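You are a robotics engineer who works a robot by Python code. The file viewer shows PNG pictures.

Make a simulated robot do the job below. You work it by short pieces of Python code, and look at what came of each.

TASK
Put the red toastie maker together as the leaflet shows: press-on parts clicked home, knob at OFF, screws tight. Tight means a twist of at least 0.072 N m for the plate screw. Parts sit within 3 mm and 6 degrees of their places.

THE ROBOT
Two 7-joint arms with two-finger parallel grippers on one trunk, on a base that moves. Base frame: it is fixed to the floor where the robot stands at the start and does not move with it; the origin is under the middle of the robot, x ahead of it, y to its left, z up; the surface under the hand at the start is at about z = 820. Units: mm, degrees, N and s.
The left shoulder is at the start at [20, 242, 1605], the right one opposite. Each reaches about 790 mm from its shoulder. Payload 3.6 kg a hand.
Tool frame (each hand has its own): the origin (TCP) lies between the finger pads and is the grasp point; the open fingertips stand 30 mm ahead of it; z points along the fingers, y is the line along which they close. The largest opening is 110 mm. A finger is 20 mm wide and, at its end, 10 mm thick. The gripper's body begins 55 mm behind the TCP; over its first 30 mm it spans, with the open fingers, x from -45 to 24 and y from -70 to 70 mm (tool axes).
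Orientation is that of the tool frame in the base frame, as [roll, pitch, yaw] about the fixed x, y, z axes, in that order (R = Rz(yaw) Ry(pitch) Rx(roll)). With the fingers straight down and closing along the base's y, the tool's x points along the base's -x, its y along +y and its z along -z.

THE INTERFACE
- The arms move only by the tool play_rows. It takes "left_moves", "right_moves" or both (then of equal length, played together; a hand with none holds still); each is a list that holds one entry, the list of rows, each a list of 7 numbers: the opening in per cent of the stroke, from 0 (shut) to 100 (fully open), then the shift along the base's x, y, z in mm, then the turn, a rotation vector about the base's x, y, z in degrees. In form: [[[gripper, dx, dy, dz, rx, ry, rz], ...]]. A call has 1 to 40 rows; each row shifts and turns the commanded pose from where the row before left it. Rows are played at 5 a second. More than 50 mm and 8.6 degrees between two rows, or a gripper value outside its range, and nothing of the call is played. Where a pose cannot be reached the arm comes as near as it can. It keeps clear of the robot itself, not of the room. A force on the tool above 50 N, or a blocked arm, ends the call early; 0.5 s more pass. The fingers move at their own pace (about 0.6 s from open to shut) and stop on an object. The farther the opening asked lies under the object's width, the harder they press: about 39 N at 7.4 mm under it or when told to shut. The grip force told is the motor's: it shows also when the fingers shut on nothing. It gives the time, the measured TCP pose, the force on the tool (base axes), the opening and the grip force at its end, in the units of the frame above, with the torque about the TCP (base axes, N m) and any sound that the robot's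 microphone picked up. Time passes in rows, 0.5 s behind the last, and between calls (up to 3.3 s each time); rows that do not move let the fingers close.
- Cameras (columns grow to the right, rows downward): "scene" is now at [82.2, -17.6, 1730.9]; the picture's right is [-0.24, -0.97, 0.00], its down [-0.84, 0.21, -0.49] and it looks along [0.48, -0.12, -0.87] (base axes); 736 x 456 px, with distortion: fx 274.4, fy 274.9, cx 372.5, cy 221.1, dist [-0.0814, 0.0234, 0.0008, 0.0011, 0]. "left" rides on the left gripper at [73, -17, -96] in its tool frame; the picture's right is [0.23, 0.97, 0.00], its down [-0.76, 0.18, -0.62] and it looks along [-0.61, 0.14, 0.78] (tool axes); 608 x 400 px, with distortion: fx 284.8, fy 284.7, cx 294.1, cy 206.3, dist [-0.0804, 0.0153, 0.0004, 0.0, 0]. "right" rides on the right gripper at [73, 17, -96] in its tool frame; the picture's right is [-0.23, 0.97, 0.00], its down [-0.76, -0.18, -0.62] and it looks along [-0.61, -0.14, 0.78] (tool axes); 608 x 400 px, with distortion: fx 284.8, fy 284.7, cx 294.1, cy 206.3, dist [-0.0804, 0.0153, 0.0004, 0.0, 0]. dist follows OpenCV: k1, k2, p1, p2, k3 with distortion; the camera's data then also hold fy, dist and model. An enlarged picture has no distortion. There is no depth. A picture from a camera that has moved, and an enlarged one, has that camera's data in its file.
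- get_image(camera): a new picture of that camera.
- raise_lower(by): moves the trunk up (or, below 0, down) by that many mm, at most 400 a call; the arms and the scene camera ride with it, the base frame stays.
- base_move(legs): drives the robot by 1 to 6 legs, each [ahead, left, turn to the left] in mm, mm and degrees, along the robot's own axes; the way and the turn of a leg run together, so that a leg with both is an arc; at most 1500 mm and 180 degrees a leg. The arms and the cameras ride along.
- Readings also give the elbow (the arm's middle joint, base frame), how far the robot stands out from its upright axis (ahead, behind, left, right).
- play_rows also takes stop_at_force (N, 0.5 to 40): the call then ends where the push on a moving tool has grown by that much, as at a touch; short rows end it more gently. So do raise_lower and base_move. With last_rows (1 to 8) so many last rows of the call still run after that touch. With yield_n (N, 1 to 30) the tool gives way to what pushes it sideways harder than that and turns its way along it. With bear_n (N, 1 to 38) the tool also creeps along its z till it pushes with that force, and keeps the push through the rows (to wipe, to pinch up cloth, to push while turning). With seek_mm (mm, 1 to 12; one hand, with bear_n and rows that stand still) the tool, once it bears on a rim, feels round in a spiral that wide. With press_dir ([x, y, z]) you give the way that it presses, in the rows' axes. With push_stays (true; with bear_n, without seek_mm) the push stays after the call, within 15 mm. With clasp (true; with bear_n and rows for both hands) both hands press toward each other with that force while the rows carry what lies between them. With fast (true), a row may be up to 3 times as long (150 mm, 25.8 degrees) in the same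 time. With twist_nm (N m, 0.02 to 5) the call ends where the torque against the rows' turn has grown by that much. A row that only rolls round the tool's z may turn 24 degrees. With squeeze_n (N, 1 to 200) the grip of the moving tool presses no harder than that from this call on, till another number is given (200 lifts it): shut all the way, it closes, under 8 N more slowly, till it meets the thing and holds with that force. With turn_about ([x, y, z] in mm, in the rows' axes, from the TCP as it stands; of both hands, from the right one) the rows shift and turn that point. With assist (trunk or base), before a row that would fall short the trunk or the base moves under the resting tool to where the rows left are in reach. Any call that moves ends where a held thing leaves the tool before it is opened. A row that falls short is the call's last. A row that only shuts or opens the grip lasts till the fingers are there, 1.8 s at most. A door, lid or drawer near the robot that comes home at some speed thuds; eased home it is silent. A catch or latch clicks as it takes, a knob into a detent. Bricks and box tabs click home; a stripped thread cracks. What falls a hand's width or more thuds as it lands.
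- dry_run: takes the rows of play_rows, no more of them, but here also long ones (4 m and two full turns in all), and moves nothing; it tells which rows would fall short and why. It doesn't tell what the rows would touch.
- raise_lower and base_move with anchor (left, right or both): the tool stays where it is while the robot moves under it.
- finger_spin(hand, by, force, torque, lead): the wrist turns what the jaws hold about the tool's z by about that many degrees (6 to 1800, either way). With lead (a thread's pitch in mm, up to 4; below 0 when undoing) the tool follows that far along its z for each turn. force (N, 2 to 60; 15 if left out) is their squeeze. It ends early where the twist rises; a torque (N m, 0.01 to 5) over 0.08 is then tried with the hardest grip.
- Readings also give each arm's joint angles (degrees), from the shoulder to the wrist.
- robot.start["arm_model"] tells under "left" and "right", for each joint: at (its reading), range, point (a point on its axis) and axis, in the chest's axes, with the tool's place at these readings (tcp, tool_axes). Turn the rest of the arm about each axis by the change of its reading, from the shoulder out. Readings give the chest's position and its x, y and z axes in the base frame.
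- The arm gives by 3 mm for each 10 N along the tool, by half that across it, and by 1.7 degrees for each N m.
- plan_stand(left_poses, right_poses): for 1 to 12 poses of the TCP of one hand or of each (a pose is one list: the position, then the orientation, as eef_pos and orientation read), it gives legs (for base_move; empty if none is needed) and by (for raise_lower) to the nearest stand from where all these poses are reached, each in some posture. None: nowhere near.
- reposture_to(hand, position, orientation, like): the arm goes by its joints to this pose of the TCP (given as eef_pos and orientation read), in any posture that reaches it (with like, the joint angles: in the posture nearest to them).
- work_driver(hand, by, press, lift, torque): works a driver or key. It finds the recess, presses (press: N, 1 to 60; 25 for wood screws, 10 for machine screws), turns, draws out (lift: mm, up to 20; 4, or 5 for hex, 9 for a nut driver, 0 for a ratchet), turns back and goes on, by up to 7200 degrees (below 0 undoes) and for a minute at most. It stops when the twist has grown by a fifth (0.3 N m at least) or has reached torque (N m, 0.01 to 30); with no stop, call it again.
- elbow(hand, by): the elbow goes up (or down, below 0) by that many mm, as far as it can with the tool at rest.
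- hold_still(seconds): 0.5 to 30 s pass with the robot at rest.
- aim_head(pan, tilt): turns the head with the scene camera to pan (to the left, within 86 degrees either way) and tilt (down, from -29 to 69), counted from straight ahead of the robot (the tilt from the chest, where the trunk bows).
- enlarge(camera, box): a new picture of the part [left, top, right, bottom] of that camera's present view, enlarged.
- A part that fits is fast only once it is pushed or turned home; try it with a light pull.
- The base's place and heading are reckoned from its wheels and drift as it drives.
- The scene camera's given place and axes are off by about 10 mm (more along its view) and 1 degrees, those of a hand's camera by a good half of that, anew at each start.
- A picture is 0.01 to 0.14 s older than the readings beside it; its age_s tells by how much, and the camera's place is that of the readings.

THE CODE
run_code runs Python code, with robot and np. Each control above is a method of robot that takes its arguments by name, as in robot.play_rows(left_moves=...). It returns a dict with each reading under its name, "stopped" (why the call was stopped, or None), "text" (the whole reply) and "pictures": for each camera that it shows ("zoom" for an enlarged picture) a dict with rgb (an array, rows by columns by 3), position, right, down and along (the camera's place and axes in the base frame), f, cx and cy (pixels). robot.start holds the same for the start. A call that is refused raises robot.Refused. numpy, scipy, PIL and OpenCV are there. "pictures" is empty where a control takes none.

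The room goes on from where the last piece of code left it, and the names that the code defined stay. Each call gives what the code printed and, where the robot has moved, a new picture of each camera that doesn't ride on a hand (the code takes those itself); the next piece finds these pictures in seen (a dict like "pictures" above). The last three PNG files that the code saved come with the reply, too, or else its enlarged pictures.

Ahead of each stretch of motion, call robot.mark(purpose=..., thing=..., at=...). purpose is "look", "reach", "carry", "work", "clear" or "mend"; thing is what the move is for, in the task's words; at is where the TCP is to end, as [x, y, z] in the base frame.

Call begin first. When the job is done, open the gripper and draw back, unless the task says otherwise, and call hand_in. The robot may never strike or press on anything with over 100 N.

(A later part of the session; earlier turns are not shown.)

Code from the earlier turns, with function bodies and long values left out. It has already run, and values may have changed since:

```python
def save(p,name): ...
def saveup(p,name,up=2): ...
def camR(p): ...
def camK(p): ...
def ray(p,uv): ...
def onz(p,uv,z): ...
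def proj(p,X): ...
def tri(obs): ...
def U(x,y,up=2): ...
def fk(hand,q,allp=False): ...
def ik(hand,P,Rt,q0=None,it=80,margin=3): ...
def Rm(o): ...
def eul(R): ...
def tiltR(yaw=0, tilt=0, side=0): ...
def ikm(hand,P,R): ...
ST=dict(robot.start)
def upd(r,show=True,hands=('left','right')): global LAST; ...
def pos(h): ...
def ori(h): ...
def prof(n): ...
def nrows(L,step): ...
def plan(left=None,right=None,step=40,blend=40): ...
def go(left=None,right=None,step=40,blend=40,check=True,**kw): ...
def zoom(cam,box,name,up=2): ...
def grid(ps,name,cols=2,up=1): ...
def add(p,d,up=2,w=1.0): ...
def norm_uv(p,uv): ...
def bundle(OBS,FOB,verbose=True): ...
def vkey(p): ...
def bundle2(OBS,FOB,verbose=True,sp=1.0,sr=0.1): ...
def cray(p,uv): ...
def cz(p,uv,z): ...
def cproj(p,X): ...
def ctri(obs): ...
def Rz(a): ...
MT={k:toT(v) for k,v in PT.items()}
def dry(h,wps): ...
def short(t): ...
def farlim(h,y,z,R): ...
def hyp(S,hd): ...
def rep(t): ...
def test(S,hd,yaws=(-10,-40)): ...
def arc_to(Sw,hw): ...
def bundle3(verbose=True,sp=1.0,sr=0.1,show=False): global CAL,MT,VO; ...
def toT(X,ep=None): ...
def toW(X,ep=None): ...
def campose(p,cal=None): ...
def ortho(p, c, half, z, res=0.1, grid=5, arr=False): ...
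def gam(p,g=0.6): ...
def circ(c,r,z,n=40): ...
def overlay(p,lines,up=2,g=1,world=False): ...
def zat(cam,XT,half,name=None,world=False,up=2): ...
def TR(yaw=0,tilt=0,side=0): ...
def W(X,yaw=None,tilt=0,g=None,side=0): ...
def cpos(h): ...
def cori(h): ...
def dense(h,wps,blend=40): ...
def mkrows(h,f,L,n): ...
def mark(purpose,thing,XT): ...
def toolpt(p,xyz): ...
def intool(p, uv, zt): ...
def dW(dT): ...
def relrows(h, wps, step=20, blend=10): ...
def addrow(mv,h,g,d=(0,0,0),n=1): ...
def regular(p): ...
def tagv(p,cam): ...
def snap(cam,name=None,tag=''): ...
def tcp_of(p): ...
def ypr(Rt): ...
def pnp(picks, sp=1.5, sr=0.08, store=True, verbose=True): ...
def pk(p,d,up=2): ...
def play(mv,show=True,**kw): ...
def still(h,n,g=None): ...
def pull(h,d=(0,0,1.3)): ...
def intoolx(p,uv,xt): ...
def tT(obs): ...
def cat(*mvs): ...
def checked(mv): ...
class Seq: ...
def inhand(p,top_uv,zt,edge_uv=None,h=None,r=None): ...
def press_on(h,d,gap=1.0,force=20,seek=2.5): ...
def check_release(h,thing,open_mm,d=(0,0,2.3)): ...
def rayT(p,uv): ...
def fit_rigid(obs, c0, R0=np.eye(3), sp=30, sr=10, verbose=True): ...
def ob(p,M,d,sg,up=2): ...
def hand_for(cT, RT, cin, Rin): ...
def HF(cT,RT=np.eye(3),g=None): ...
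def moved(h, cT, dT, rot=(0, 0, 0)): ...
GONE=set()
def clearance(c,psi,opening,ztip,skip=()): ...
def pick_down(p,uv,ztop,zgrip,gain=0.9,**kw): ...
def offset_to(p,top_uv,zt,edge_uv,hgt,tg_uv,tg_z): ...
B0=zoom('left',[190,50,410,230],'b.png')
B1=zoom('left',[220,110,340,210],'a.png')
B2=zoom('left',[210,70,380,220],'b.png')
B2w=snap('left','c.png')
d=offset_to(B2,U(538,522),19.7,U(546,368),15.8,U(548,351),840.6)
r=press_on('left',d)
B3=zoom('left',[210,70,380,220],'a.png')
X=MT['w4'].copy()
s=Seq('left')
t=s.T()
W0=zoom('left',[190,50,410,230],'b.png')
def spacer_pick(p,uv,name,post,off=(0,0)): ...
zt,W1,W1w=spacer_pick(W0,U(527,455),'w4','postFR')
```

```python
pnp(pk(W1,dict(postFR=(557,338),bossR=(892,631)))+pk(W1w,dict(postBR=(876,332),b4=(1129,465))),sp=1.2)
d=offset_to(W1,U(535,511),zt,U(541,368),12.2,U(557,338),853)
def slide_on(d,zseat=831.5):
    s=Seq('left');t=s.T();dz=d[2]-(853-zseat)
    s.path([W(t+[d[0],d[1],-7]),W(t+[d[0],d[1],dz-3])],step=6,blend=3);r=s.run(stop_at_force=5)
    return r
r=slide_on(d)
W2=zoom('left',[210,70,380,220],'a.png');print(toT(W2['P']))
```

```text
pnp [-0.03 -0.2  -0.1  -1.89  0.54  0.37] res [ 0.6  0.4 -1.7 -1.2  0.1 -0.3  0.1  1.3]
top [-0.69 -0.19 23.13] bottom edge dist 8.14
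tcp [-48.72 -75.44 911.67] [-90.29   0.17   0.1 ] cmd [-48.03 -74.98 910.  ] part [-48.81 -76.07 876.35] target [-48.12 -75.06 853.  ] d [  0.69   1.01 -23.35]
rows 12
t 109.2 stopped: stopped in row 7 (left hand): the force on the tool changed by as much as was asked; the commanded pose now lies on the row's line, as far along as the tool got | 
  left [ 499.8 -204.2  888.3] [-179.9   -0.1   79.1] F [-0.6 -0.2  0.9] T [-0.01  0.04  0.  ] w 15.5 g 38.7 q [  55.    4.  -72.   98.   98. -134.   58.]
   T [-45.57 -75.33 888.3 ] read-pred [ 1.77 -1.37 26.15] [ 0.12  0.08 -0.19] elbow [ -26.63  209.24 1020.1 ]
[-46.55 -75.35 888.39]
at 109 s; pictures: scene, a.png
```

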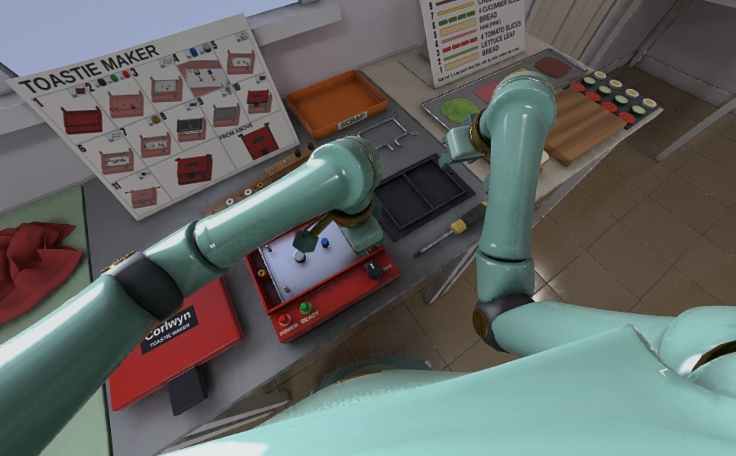

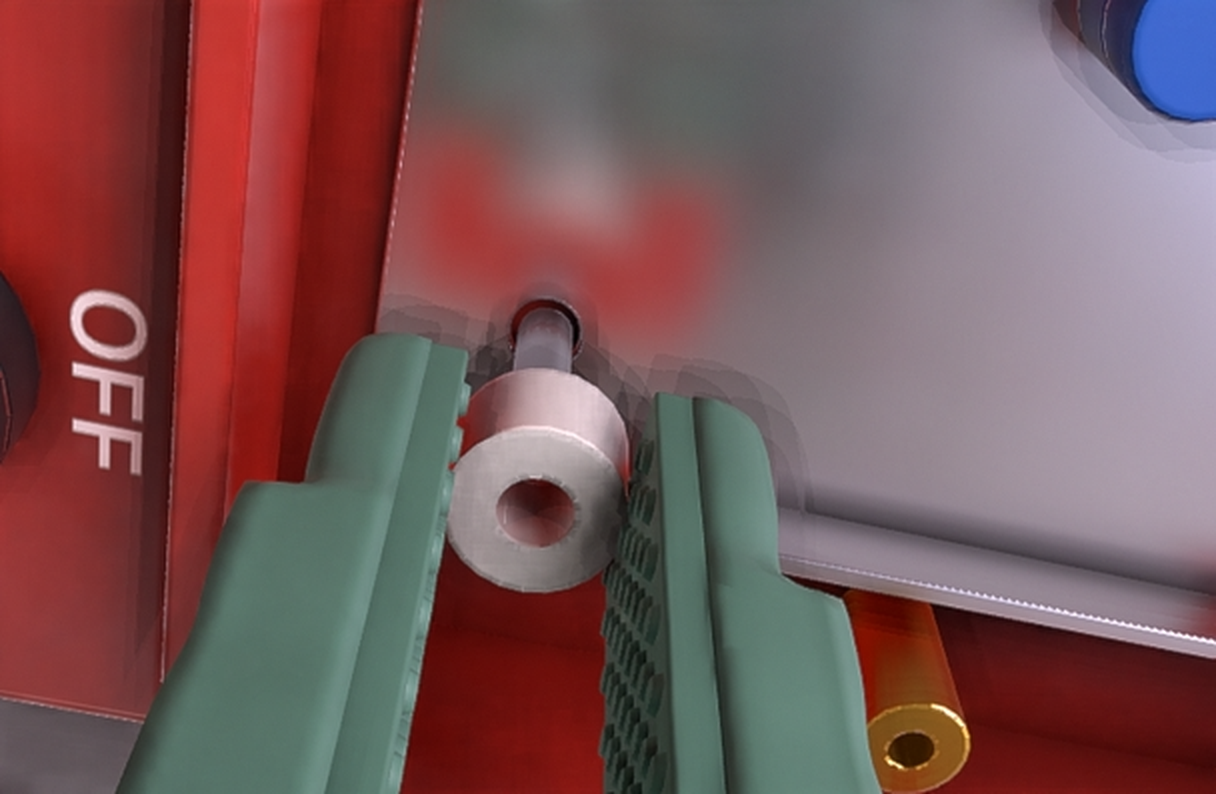

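```python
W2w=snap('left','b.png')
print('boss',toT(cz(W2,U(911,748),853.9))-MT['bossR'])
print('post shaft',toT(cz(W2,U(543,365),838)),'in W1',toT(cz(W1,U(561,280),840)))
P,Rt=tcp_of(W2);print(P,ypr(Rt),P+Rt@[-0.69,-0.19,35.3])
for z in (23.1,24,25): inhand(W2,U(535,511),z,U(541,368),12)
print('dia',[np.linalg.norm(intool(W2,U(535,427),z)-intool(W2,U(535,592),z)) for z in(22,23,24,25)])
```

```text
boss [ 0.85  0.16 -0.04]
post shaft [-47.53 -74.61 838.  ] in W1 [-48.32 -73.73 840.  ]
[-46.55 -75.35 888.39] [-90.2   -0.13   0.08] [-46.82 -75.99 853.09]
top [-0.68 -0.19 23.1 ] bottom edge dist 8.23
top [-1.2  -0.13 24.  ] bottom edge dist 8.34
top [-1.79 -0.06 25.  ] bottom edge dist 8.46
dia [np.float64(16.854890057874627), np.float64(17.00235829787589), np.float64(17.149826537877146), np.float64(17.29729477787842)]
at 109 s; pictures: b.png
```

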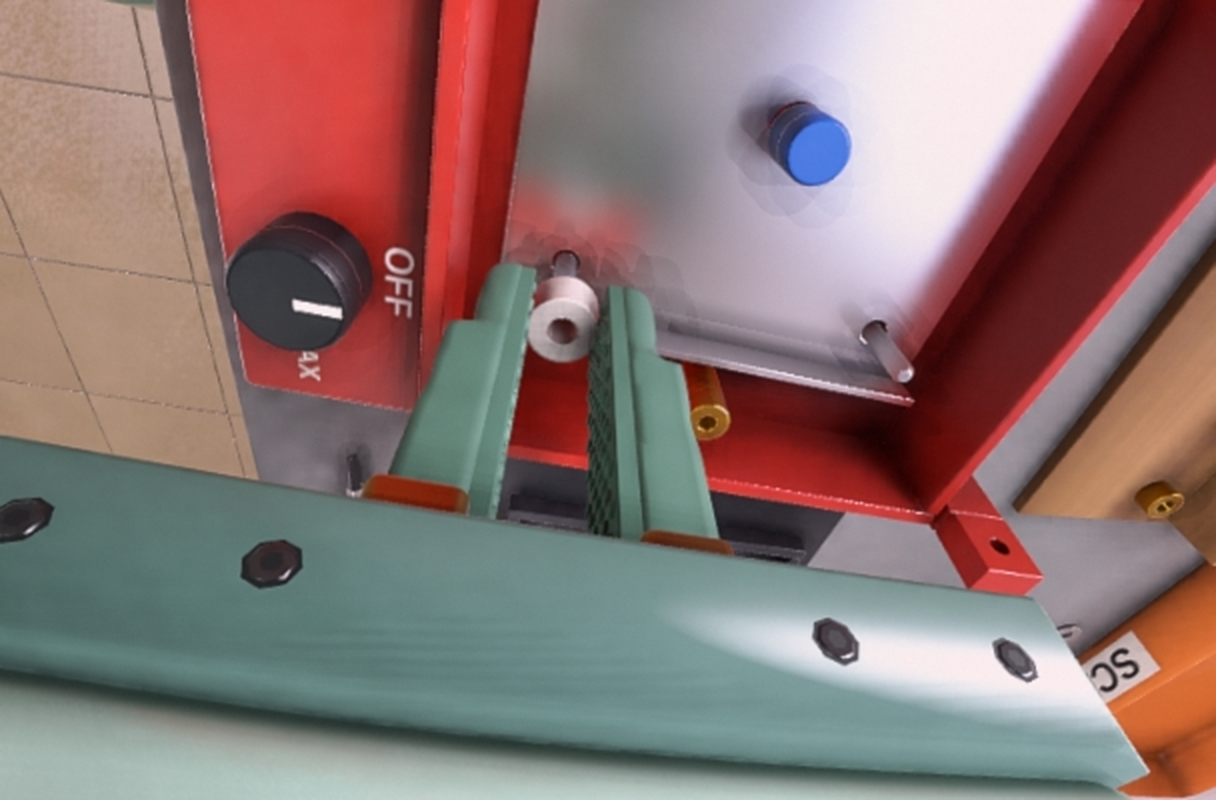

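```python
r=play(still('left',5),bear_n=8,seek_mm=2.5)
W3=zoom('left',[210,70,380,220],'a.png');print(toT(W3['P']))
```

```text
t 116.0 stopped: stopped in row 5 (left hand): it sank and bears again, or is held from two sides; the commanded pose is now the measured one | the left tool went since the first touch: [0.0, 3.2, 0.0]
  left [ 498.6 -200.4  866.8] [179.9   0.9  79.1] F [ 0.2 -3.3  0.9] T [-0.05  0.02 -0.02] w 14.9 g 38.6 q [  51.    5.  -72.   97.   92. -130.   53.]
   T [-47.45 -71.82 866.8 ] read-pred [ -1.89   3.51 -21.5 ] [-1.02 -0.01  0.  ] elbow [ -41.12  215.36 1007.8 ]
[-46.97 -71.79 866.65]
at 116 s; pictures: scene, a.png
```

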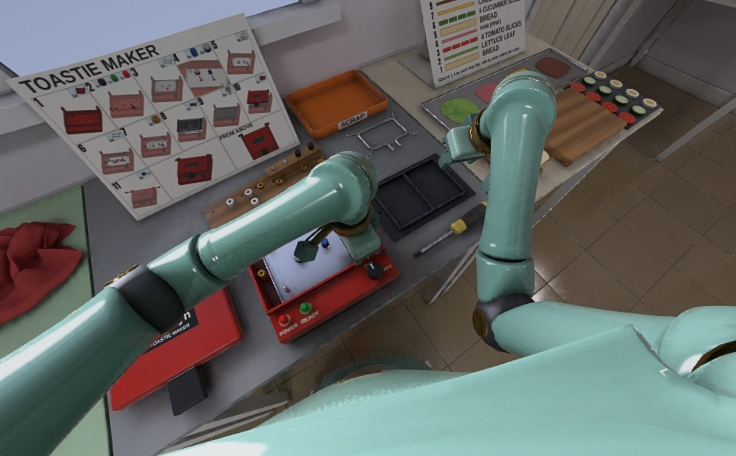

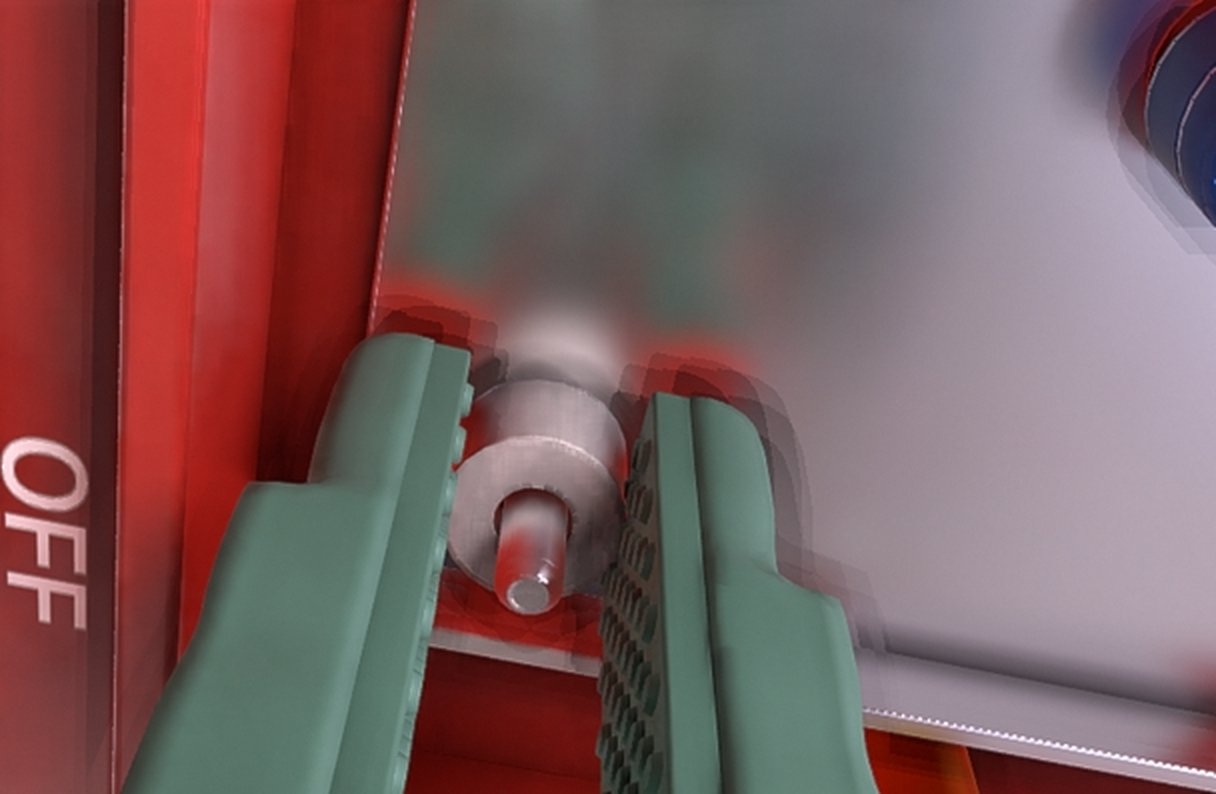

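```python
def to_next(thing,X,psi,op,zh=876,off=(-1.5,0),thing0='white spacer',open0=22,rise=55):
    mark('clear',thing0,toT(cpos('left'))+[0,0,50]);Seq('left').grip(open0).run(check=False,show=False)
    mark('reach',thing,[X[0],X[1],861])
    s=Seq('left');t=s.T();s.path([W(t+[0,0,rise],-90,g=open0),W([X[0]+off[0],X[1]+off[1],920],psi,g=op),W([X[0]+off[0],X[1]+off[1],zh],psi)],blend=20).run()
    return zoom('left',[190,50,410,230],'b.png')
print(clearance(MT['w3'],-35,24,831,['w3']),clearance(MT['w3'],-30,24,831,['w3']))
W0=to_next('white spacer',MT['w3'],-30,24)
S19=zat('scene',[-10,0,845],120,'c.png')
```

```text
(2.6, 'peg7') (2.2, 'peg7')
rows 1
rows 14
t 119.9 stopped: None | 
  left [ 744.3 -108.6  874. ] [-179.9   -0.2  139.4] F [0.  1.2 0.2] T [ 0.01 -0.04 -0.02] w 24.1 g 0.1 q [  60.   23.  -57.   76.   93. -118.   69.]
   T [176.9   64.04 874.  ] read-pred [ 1.    1.22 -2.  ] [0.05 0.22 0.11] elbow [   9.41  300.13 1052.5 ]
at 120 s; pictures: scene, b.png, c.png
```

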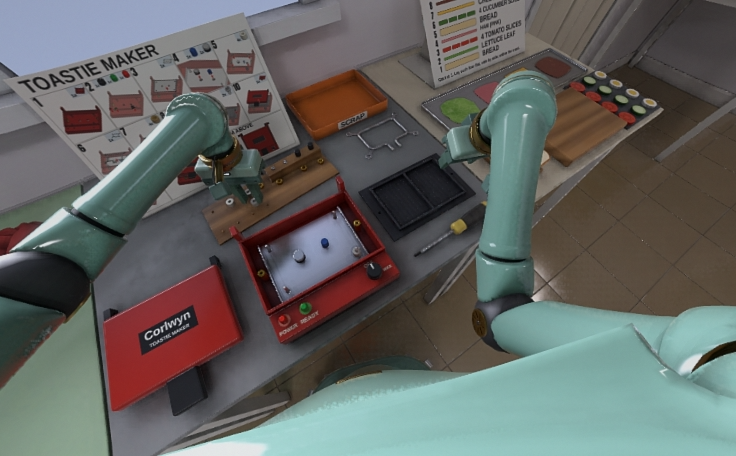

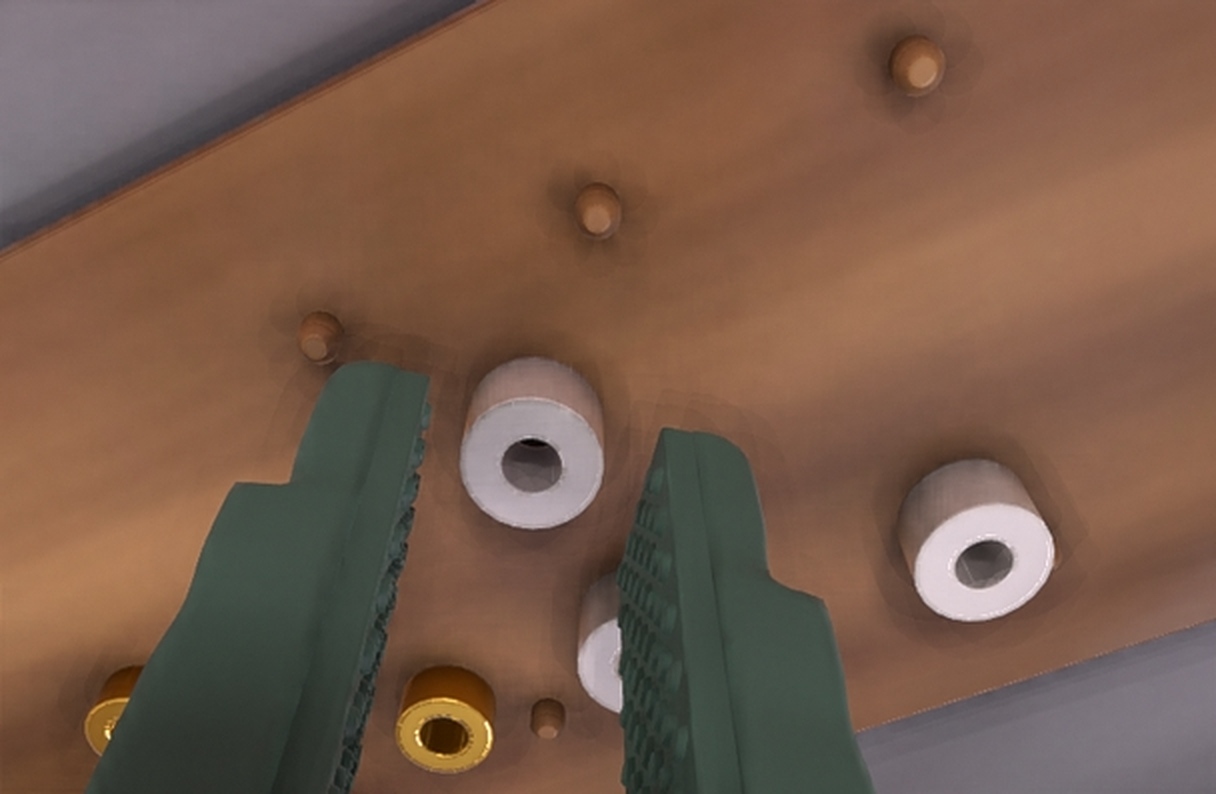

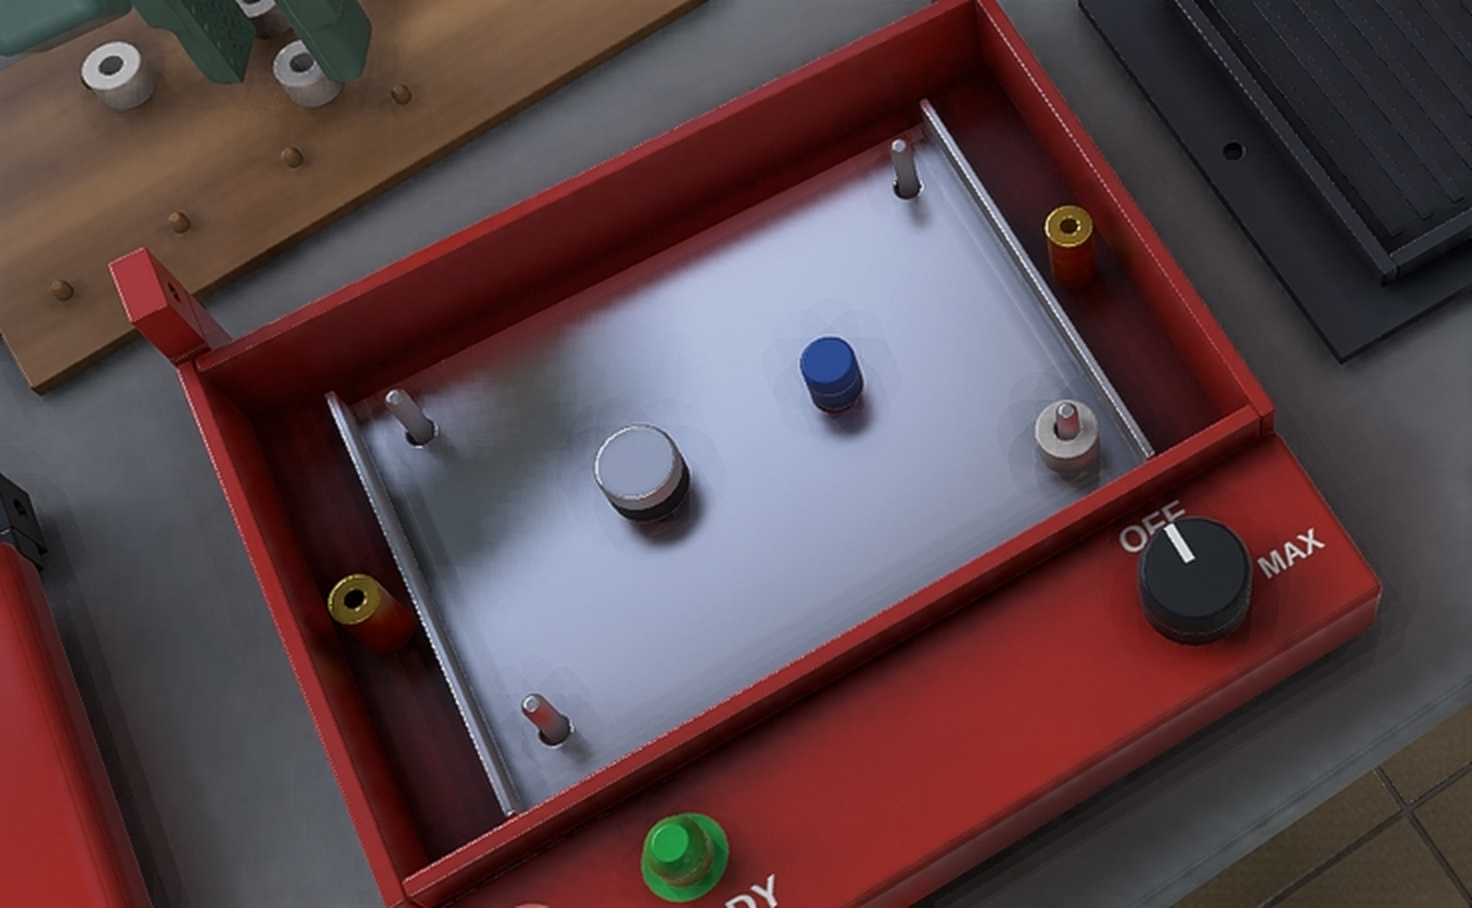

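```python
pnp(pk(W0,dict(w3=(531,464),w1=(984,564),b1=(444,736))),sp=0.8)
zt,W1,W1w=spacer_pick(W0,U(531,464),'w3','postBR',off=(-0.5,0))
```

```text
pnp [ 0.01  0.02 -0.03  0.01 -0.33 -0.48] res [ 0.3  1.1  0.1  0.1 -0.5 -1.7]
part [177.2   62.86 838.  ] tcp [176.65  63.32 873.64] d [  0.49  -0.41 -12.64]
rows 3
t 121.1 stopped: None | 
  left [ 745.3 -110.8  862.6] [-179.9   -0.2  139.4] F [ 0.  -0.8 -0.5] T [0.   0.03 0.04] w 15.5 g 39.2 q [  58.   21.  -56.   74.   90. -116.   67.]
   T [178.3   62.07 862.6 ] read-pred [ 1.9  -0.35 -0.76] [0.05 0.22 0.11] elbow [   7.74  296.04 1047.5 ]
zt 24.903075516773924
Traceback (most recent call last):
  File "code78", line 3, in <module>
    zt,W1,W1w=spacer_pick(W0,U(531,464),'w3','postBR',off=(-0.5,0))
              ~~~~~~~~~~~^^^^^^^^^^^^^^^^^^^^^^^^^^^^^^^^^^^^^^^^^^
  File "code73", line 6, in spacer_pick
    assert 15.5<ST['left_gripper_width']<18
           ^^^^^^^^^^^^^^^^^^^^^^^^^^^^^^^^
AssertionError
at 121 s; pictures: scene, 535_zoom.png
```

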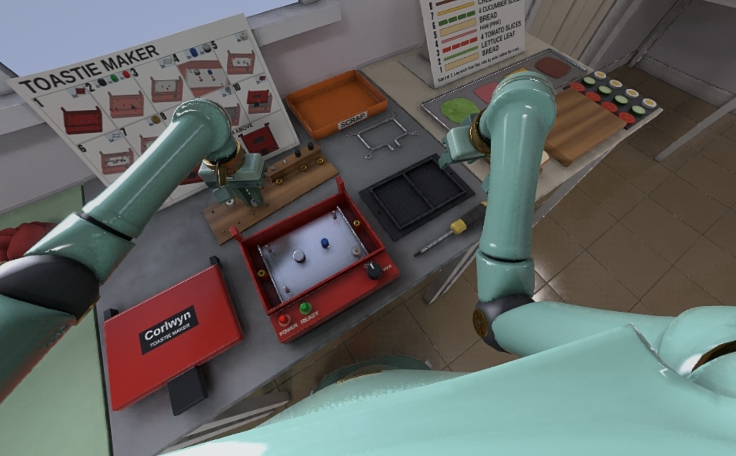

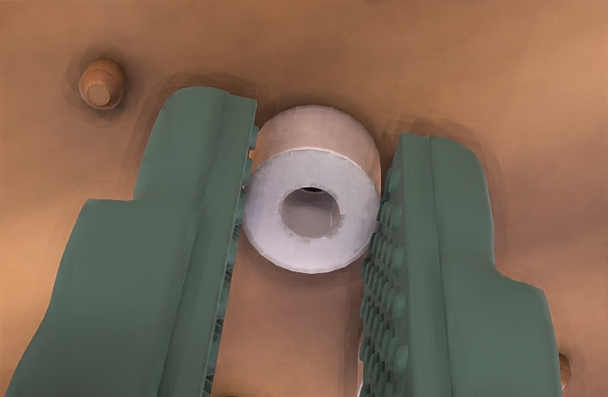

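```python
def spacer_carry(post,off=(0,0)):
    X=MT[post];mark('carry','white spacer',[X[0],X[1],867])
    s=Seq('left');t=s.T();s.path([W(t+[0,0,60]),W([X[0]+off[0],X[1]+off[1],924],-90),W([X[0]+off[0],X[1]+off[1],910],-90)],blend=20).run()
    return zoom('left',[210,70,380,220],'a.png'),snap('left','b.png')
def spacer_pick(p,uv,name,post,off=(0,0)):
    pick_down(p,uv,838,860.7)
    Wg=zoom('left',[220,110,340,210],None);zt=toT(Wg['P'])[2]-838;GONE.add(name);print('zt',zt)
    assert 14.5<ST['left_gripper_width']<18
    return (zt,)+spacer_carry(post,off)
zt=24.3
W1,W1w=spacer_carry('postBR',(-0.8,0))
```

```text
rows 14
t 124.3 stopped: None | 
  left [ 591.1 -220.4  909. ] [-179.8   -0.1   79.6] F [-0.8 -1.3  0.2] T [ 0.04 -0.06 -0.02] w 15.5 g 39.3 q [  60.    5.  -64.   84.   99. -132.   42.]
   T [ 47.15 -74.28 909.  ] read-pred [-0.08  0.73 -1.  ] [0.13 0.18 0.31] elbow [  -8.3   204.87 1043.5 ]
at 124 s; pictures: scene, a.png, b.png
```

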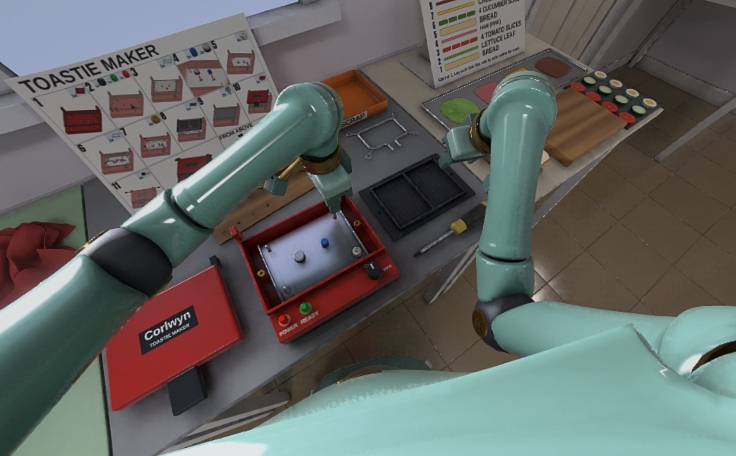

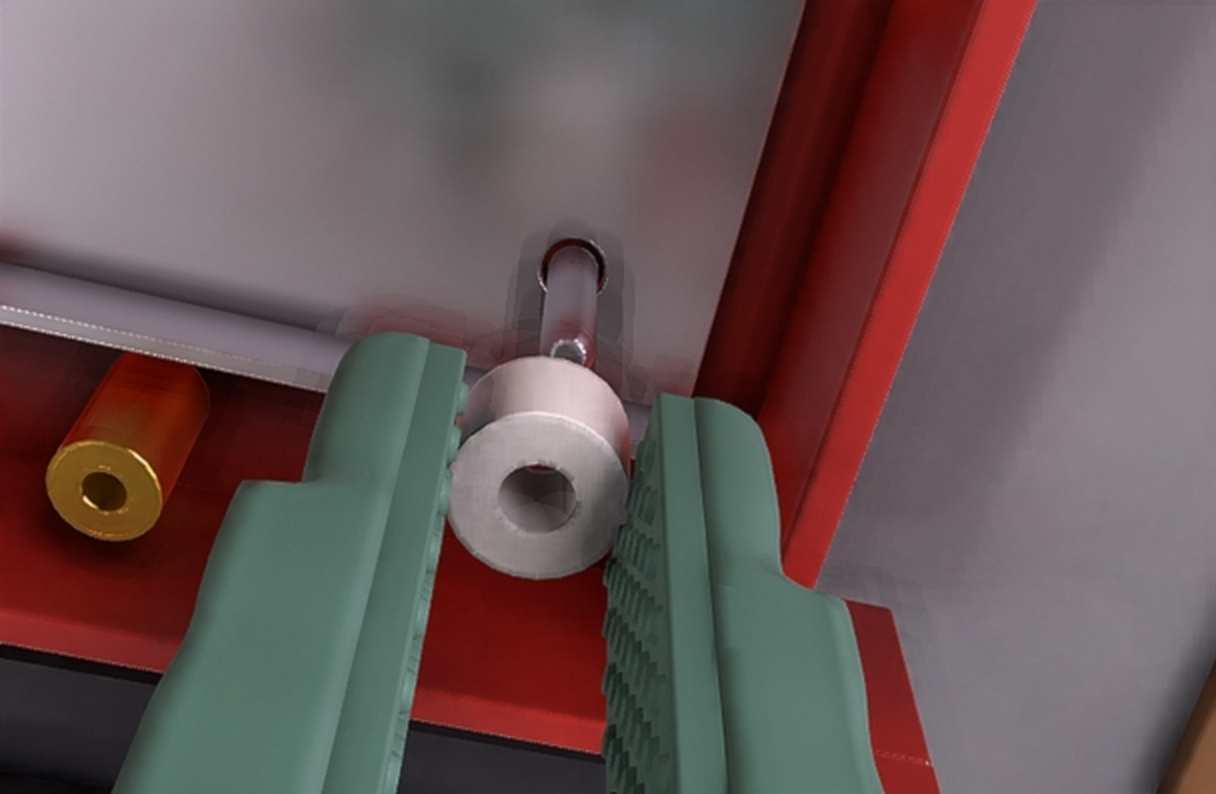

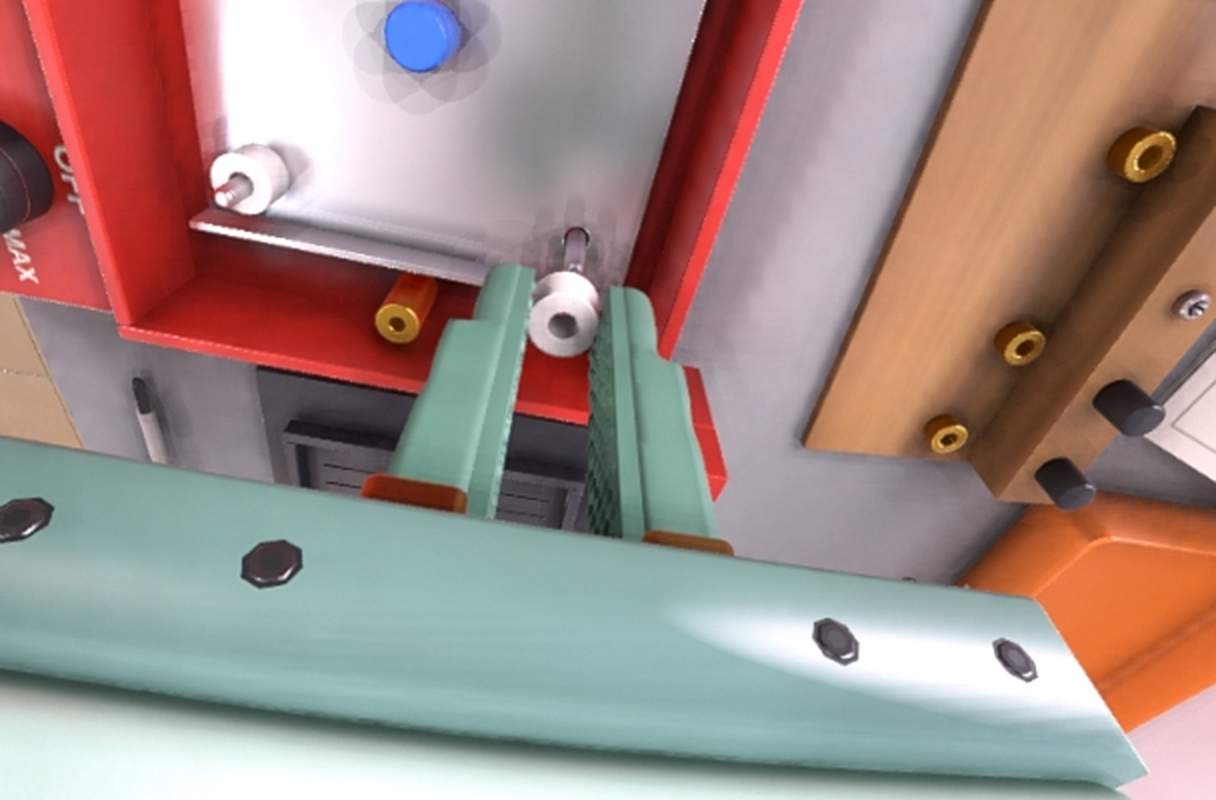

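```python
pnp(pk(W1,dict(postBR=(568,353),bossR=(104,491)))+pk(W1w,dict(postFR=(224,199),b2=(1150,158),b3=(1026,347),b4=(950,438))),sp=1.2)
d=offset_to(W1,U(537,498),zt,U(543,357),12.2,U(568,353),853)
def slide_on(d,zseat=831.5,F=9):
    s=Seq('left');t=s.T();dz=d[2]-(853-zseat)
    s.path([W(t+[d[0],d[1],-7]),W(t+[d[0],d[1],dz-2])],step=6,blend=3);r=s.run(stop_at_force=F)
    return r
r=slide_on(d)
W2=zoom('left',[210,70,380,220],'a.png');print(toT(W2['P']))
```

```text
pnp [-0.09  0.01 -0.06 -1.39  0.17  0.3 ] res [ 1.1  1.1 -0.3 -0.9 -0.1 -0.4 -0.6 -3.8 -1.5  0.8  2.2  0.8]
top [-0.02 -0.19 24.3 ] bottom edge dist 8.03
tcp [ 46.24 -74.89 909.19] [-89.79  -0.18   0.03] cmd [ 47.23 -75.02 910.  ] part [ 45.93 -74.89 872.69] target [ 47.84 -74.89 853.  ] d [  1.91   0.   -19.69]
rows 11
t 126.8 stopped: None | 
  left [ 593.4 -221.1  868.2] [-179.8   -0.2   79.6] F [-1.5  0.7  4.9] T [ 0.01  0.02 -0.03] w 15.5 g 38.6 q [  56.    4.  -64.   80.   89. -125.   34.]
   T [ 49.54 -74.54 868.2 ] read-pred [0.4  0.47 1.39] [0.23 0.16 0.31] elbow [ -19.67  205.27 1029.1 ]
[ 49.34 -74.65 868.3 ]
at 127 s; pictures: scene, a.png
```

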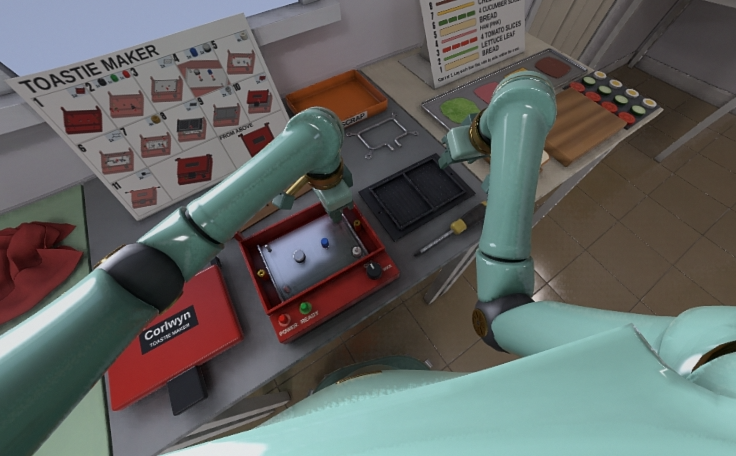

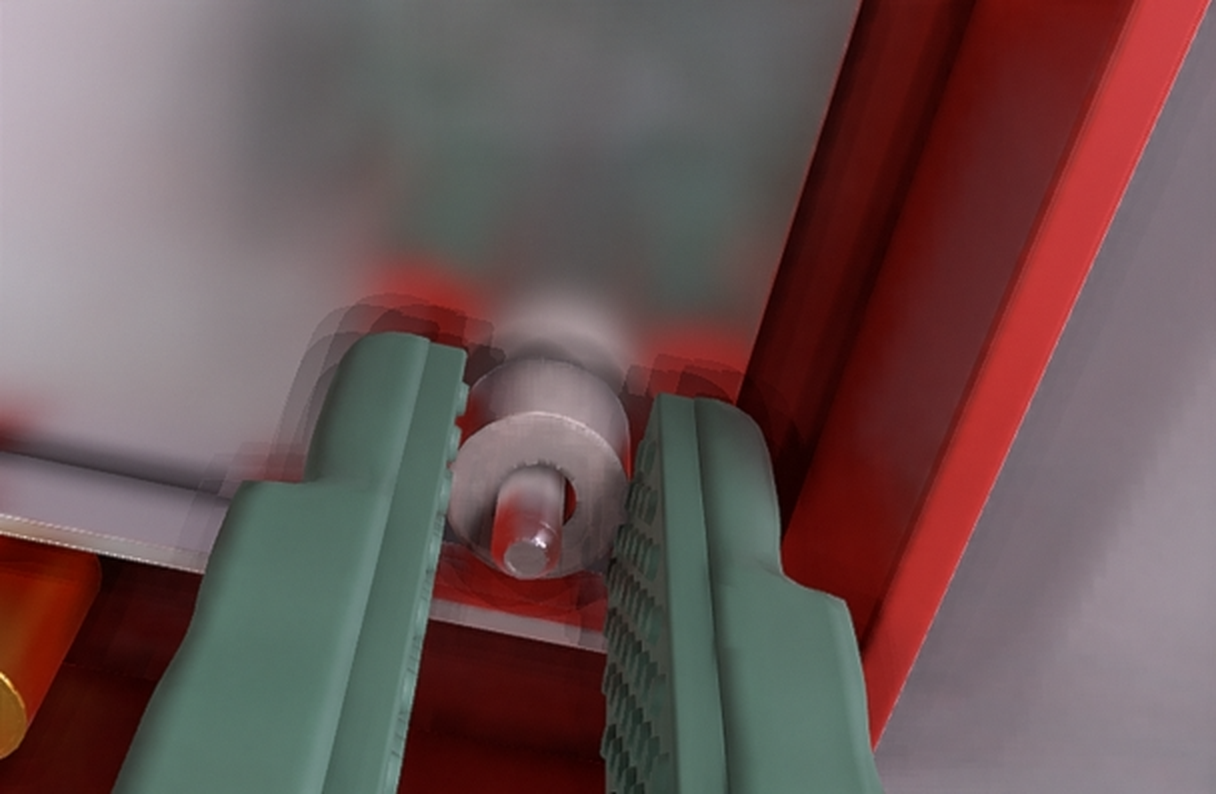

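```python
print(clearance(MT['w2'],-90,24,830.5,['w2']),clearance(MT['w2'],-80,24,830.5,['w2']))
W0=to_next('white spacer',MT['w2'],-88,24,off=(-1,-0.3))
```

```text
(5.4, 'peg3') (3.8, 'peg2')
rows 1
rows 12
t 131.2 stopped: None | 
  left [ 778.  -111.6  875.1] [-179.7   -0.1   81.3] F [ 0.7  1.  -0.1] T [ 0.01 -0.02 -0.01] w 24.1 g 0.1 q [  60.   18.  -50.   66.   88. -119.    3.]
   T [210.58  67.36 875.1 ] read-pred [ 1.97  0.12 -0.9 ] [0.14 0.28 0.01] elbow [  11.83  277.07 1054.9 ]
at 131 s; pictures: scene, b.png
```

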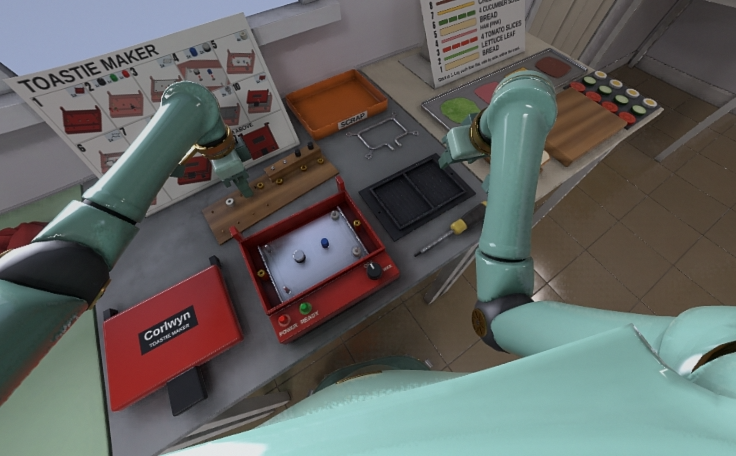

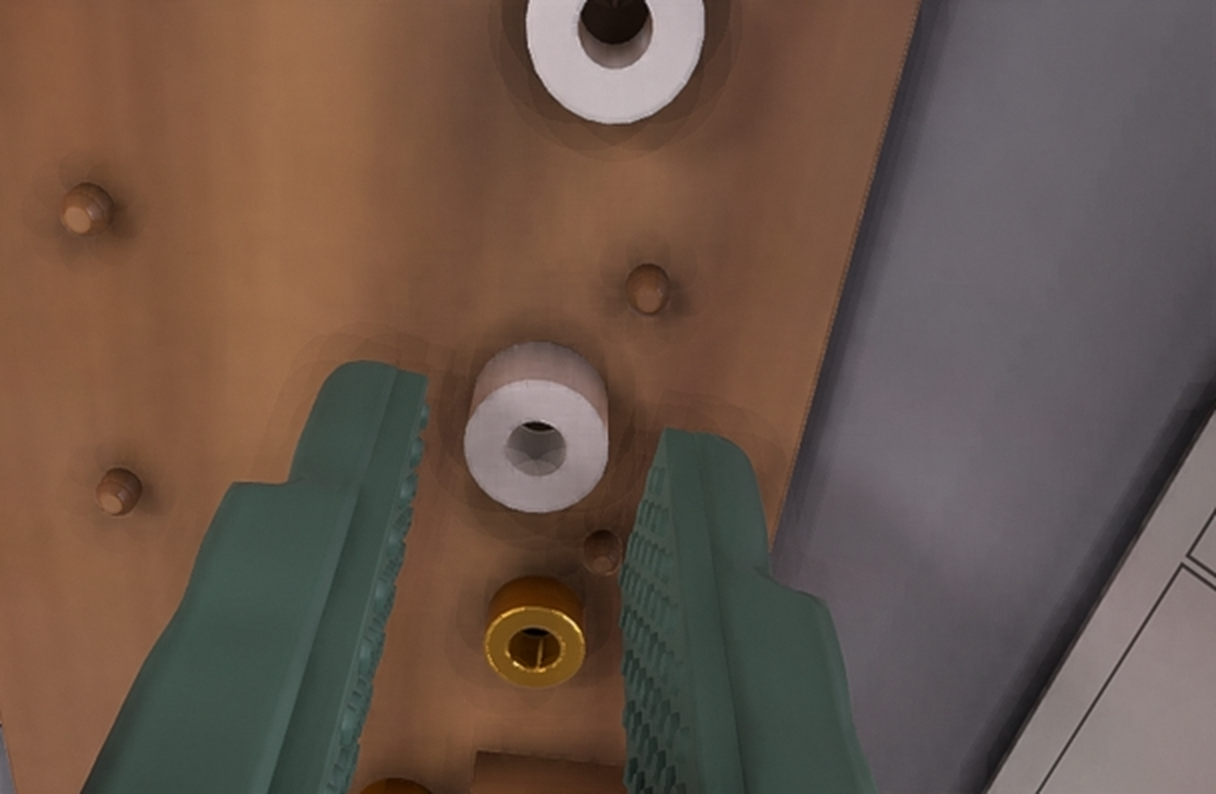

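```python
pnp(pk(W0,dict(w2=(536,448),w1=(615,29),b1=(534,650))),sp=0.8)
def spacer_carry(post,off=(0,0),zc=924):
    X=MT[post];mark('carry','white spacer',[X[0],X[1],867])
    s=Seq('left');t=s.T();s.path([W(np.r_[t[:2],zc]),W([X[0]+off[0],X[1]+off[1],zc+2],-90),W([X[0]+off[0],X[1]+off[1],912],-90)],blend=20).run()
    return zoom('left',[210,70,380,220],'a.png'),snap('left','b.png')
zt,W1,W1w=spacer_pick(W0,U(536,448),'w2','postFL')
```

```text
pnp [ 0.03  0.02 -0.02 -1.23  0.69 -0.61] res [ 1.   1.5 -0.1 -0.2 -1.3 -1.2]
part [209.38  67.84 838.  ] tcp [209.42  66.88 874.43] d [ -0.04   0.86 -13.73]
rows 3
t 132.5 stopped: None | 
  left [ 777.7 -110.   860.6] [-179.8   -0.5   81.3] F [-0.2 -0.4  0.1] T [-0.02 -0.01 -0.01] w 15.8 g 39.3 q [  59.   17.  -50.   64.   86. -116.    1.]
   T [209.98  68.88 860.6 ] read-pred [ 1.42  0.78 -1.67] [0.52 0.12 0.01] elbow [   8.54  274.01 1053.4 ]
zt 22.887702210575526
rows 12
t 135.4 stopped: None | 
  left [524.6 -57.8 912.3] [180.   -0.4  79. ] F [-0.3 -0.2  0.7] T [-0.02 -0.02  0.  ] w 15.2 g 38.8 q [  55.   32.  -72.  128.  108. -134.   63.]
   T [-48.41  73.12 912.3 ] read-pred [-0.46 -1.99  0.3 ] [ 0.39 -0.08 -0.29] elbow [  -6.36  349.56 1042.8 ]
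at 135 s; pictures: scene, a.png, b.png
```

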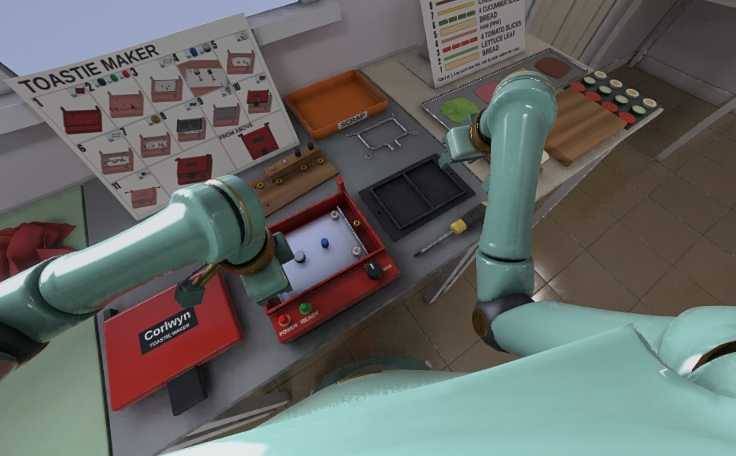

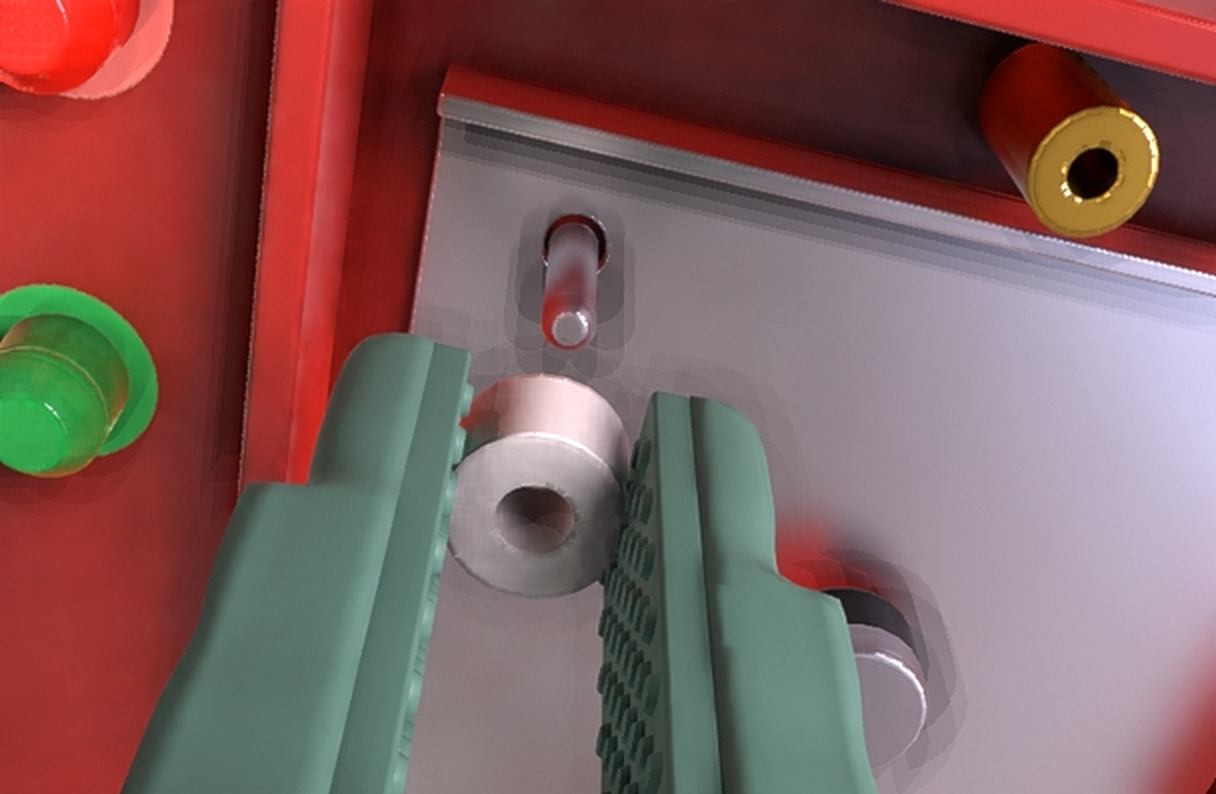

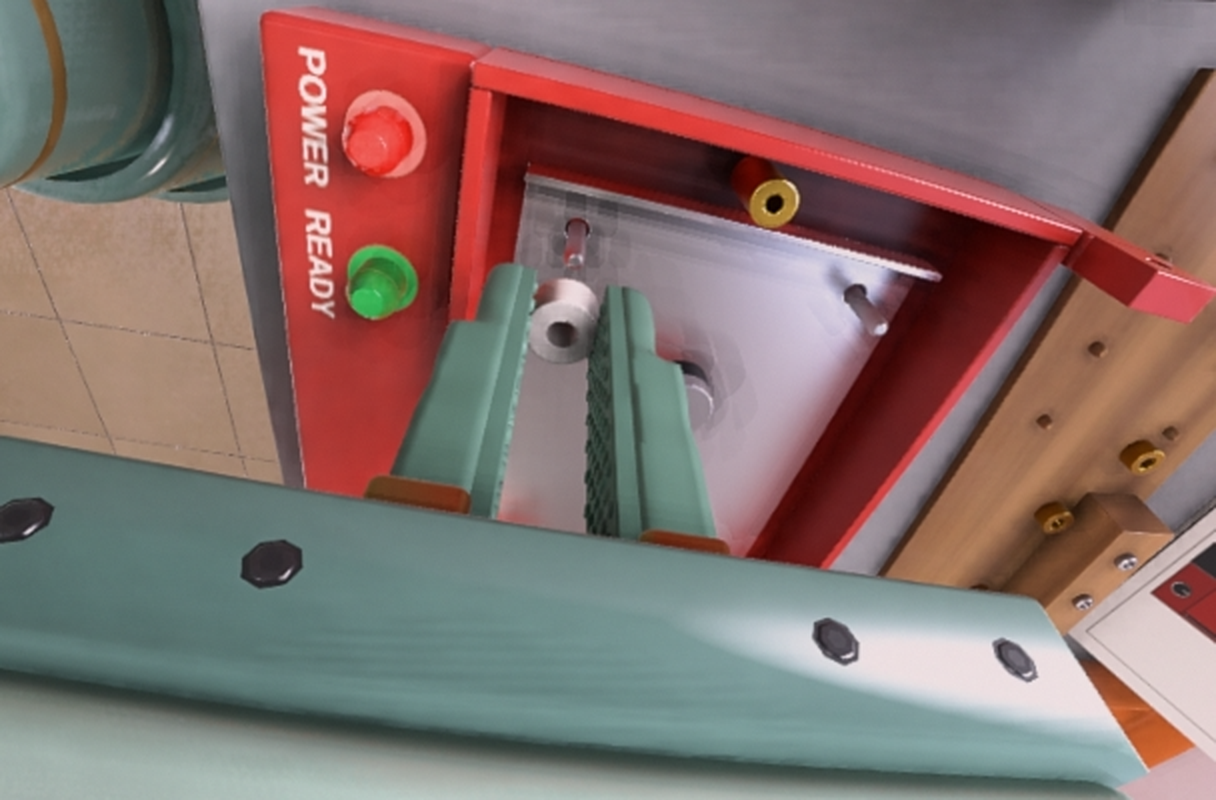

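```python
pnp(pk(W1,dict(postFL=(569,327),bossL=(1093,172)))+pk(W1w,dict(postBL=(880,329),b1=(1149,461),b2=(1061,522))),sp=1.2)
d=offset_to(W1,U(535,518),zt,U(541,374),12.2,U(569,327),853)
e=tcp_of(W1)[0]-toT(cpos('left'));print('err',e)
d[:2]+=0.4*e[:2]
r=slide_on(d)
W2=zoom('left',[210,70,380,220],'a.png');print(toT(W2['P']))
```

```text
pnp [-0.01 -0.08 -0.08 -0.89 -0.15  0.25] res [ 0.5 -0.5 -1.5  0.4  0.4 -0.2  1.3  1.  -4.1 -0.3]
top [-1.27 -0.07 22.89] bottom edge dist 8.23
tcp [-49.61  72.99 911.77] [-90.29   0.13   0.36] cmd [-47.95  75.12 912.  ] part [-49.61  71.95 876.68] target [-48.03  75.1  853.  ] d [  1.58   3.16 -23.68]
err [-1.66 -2.13 -0.23]
rows 12
t 138.2 stopped: None | 
  left [525.6 -54.1 865.9] [-179.9   -0.3   79. ] F [-1.6 -1.1  0.2] T [-0.02  0.03  0.02] w 15.2 g 38.5 q [  45.   32.  -69.  123.   96. -130.   53.]
   T [-48.11  76.95 865.9 ] read-pred [-1.08 -0.48  1.08] [ 0.31  0.04 -0.29] elbow [ -37.47  361.79 1007.2 ]
[-47.8   77.16 865.91]
at 138 s; pictures: scene, a.png
```

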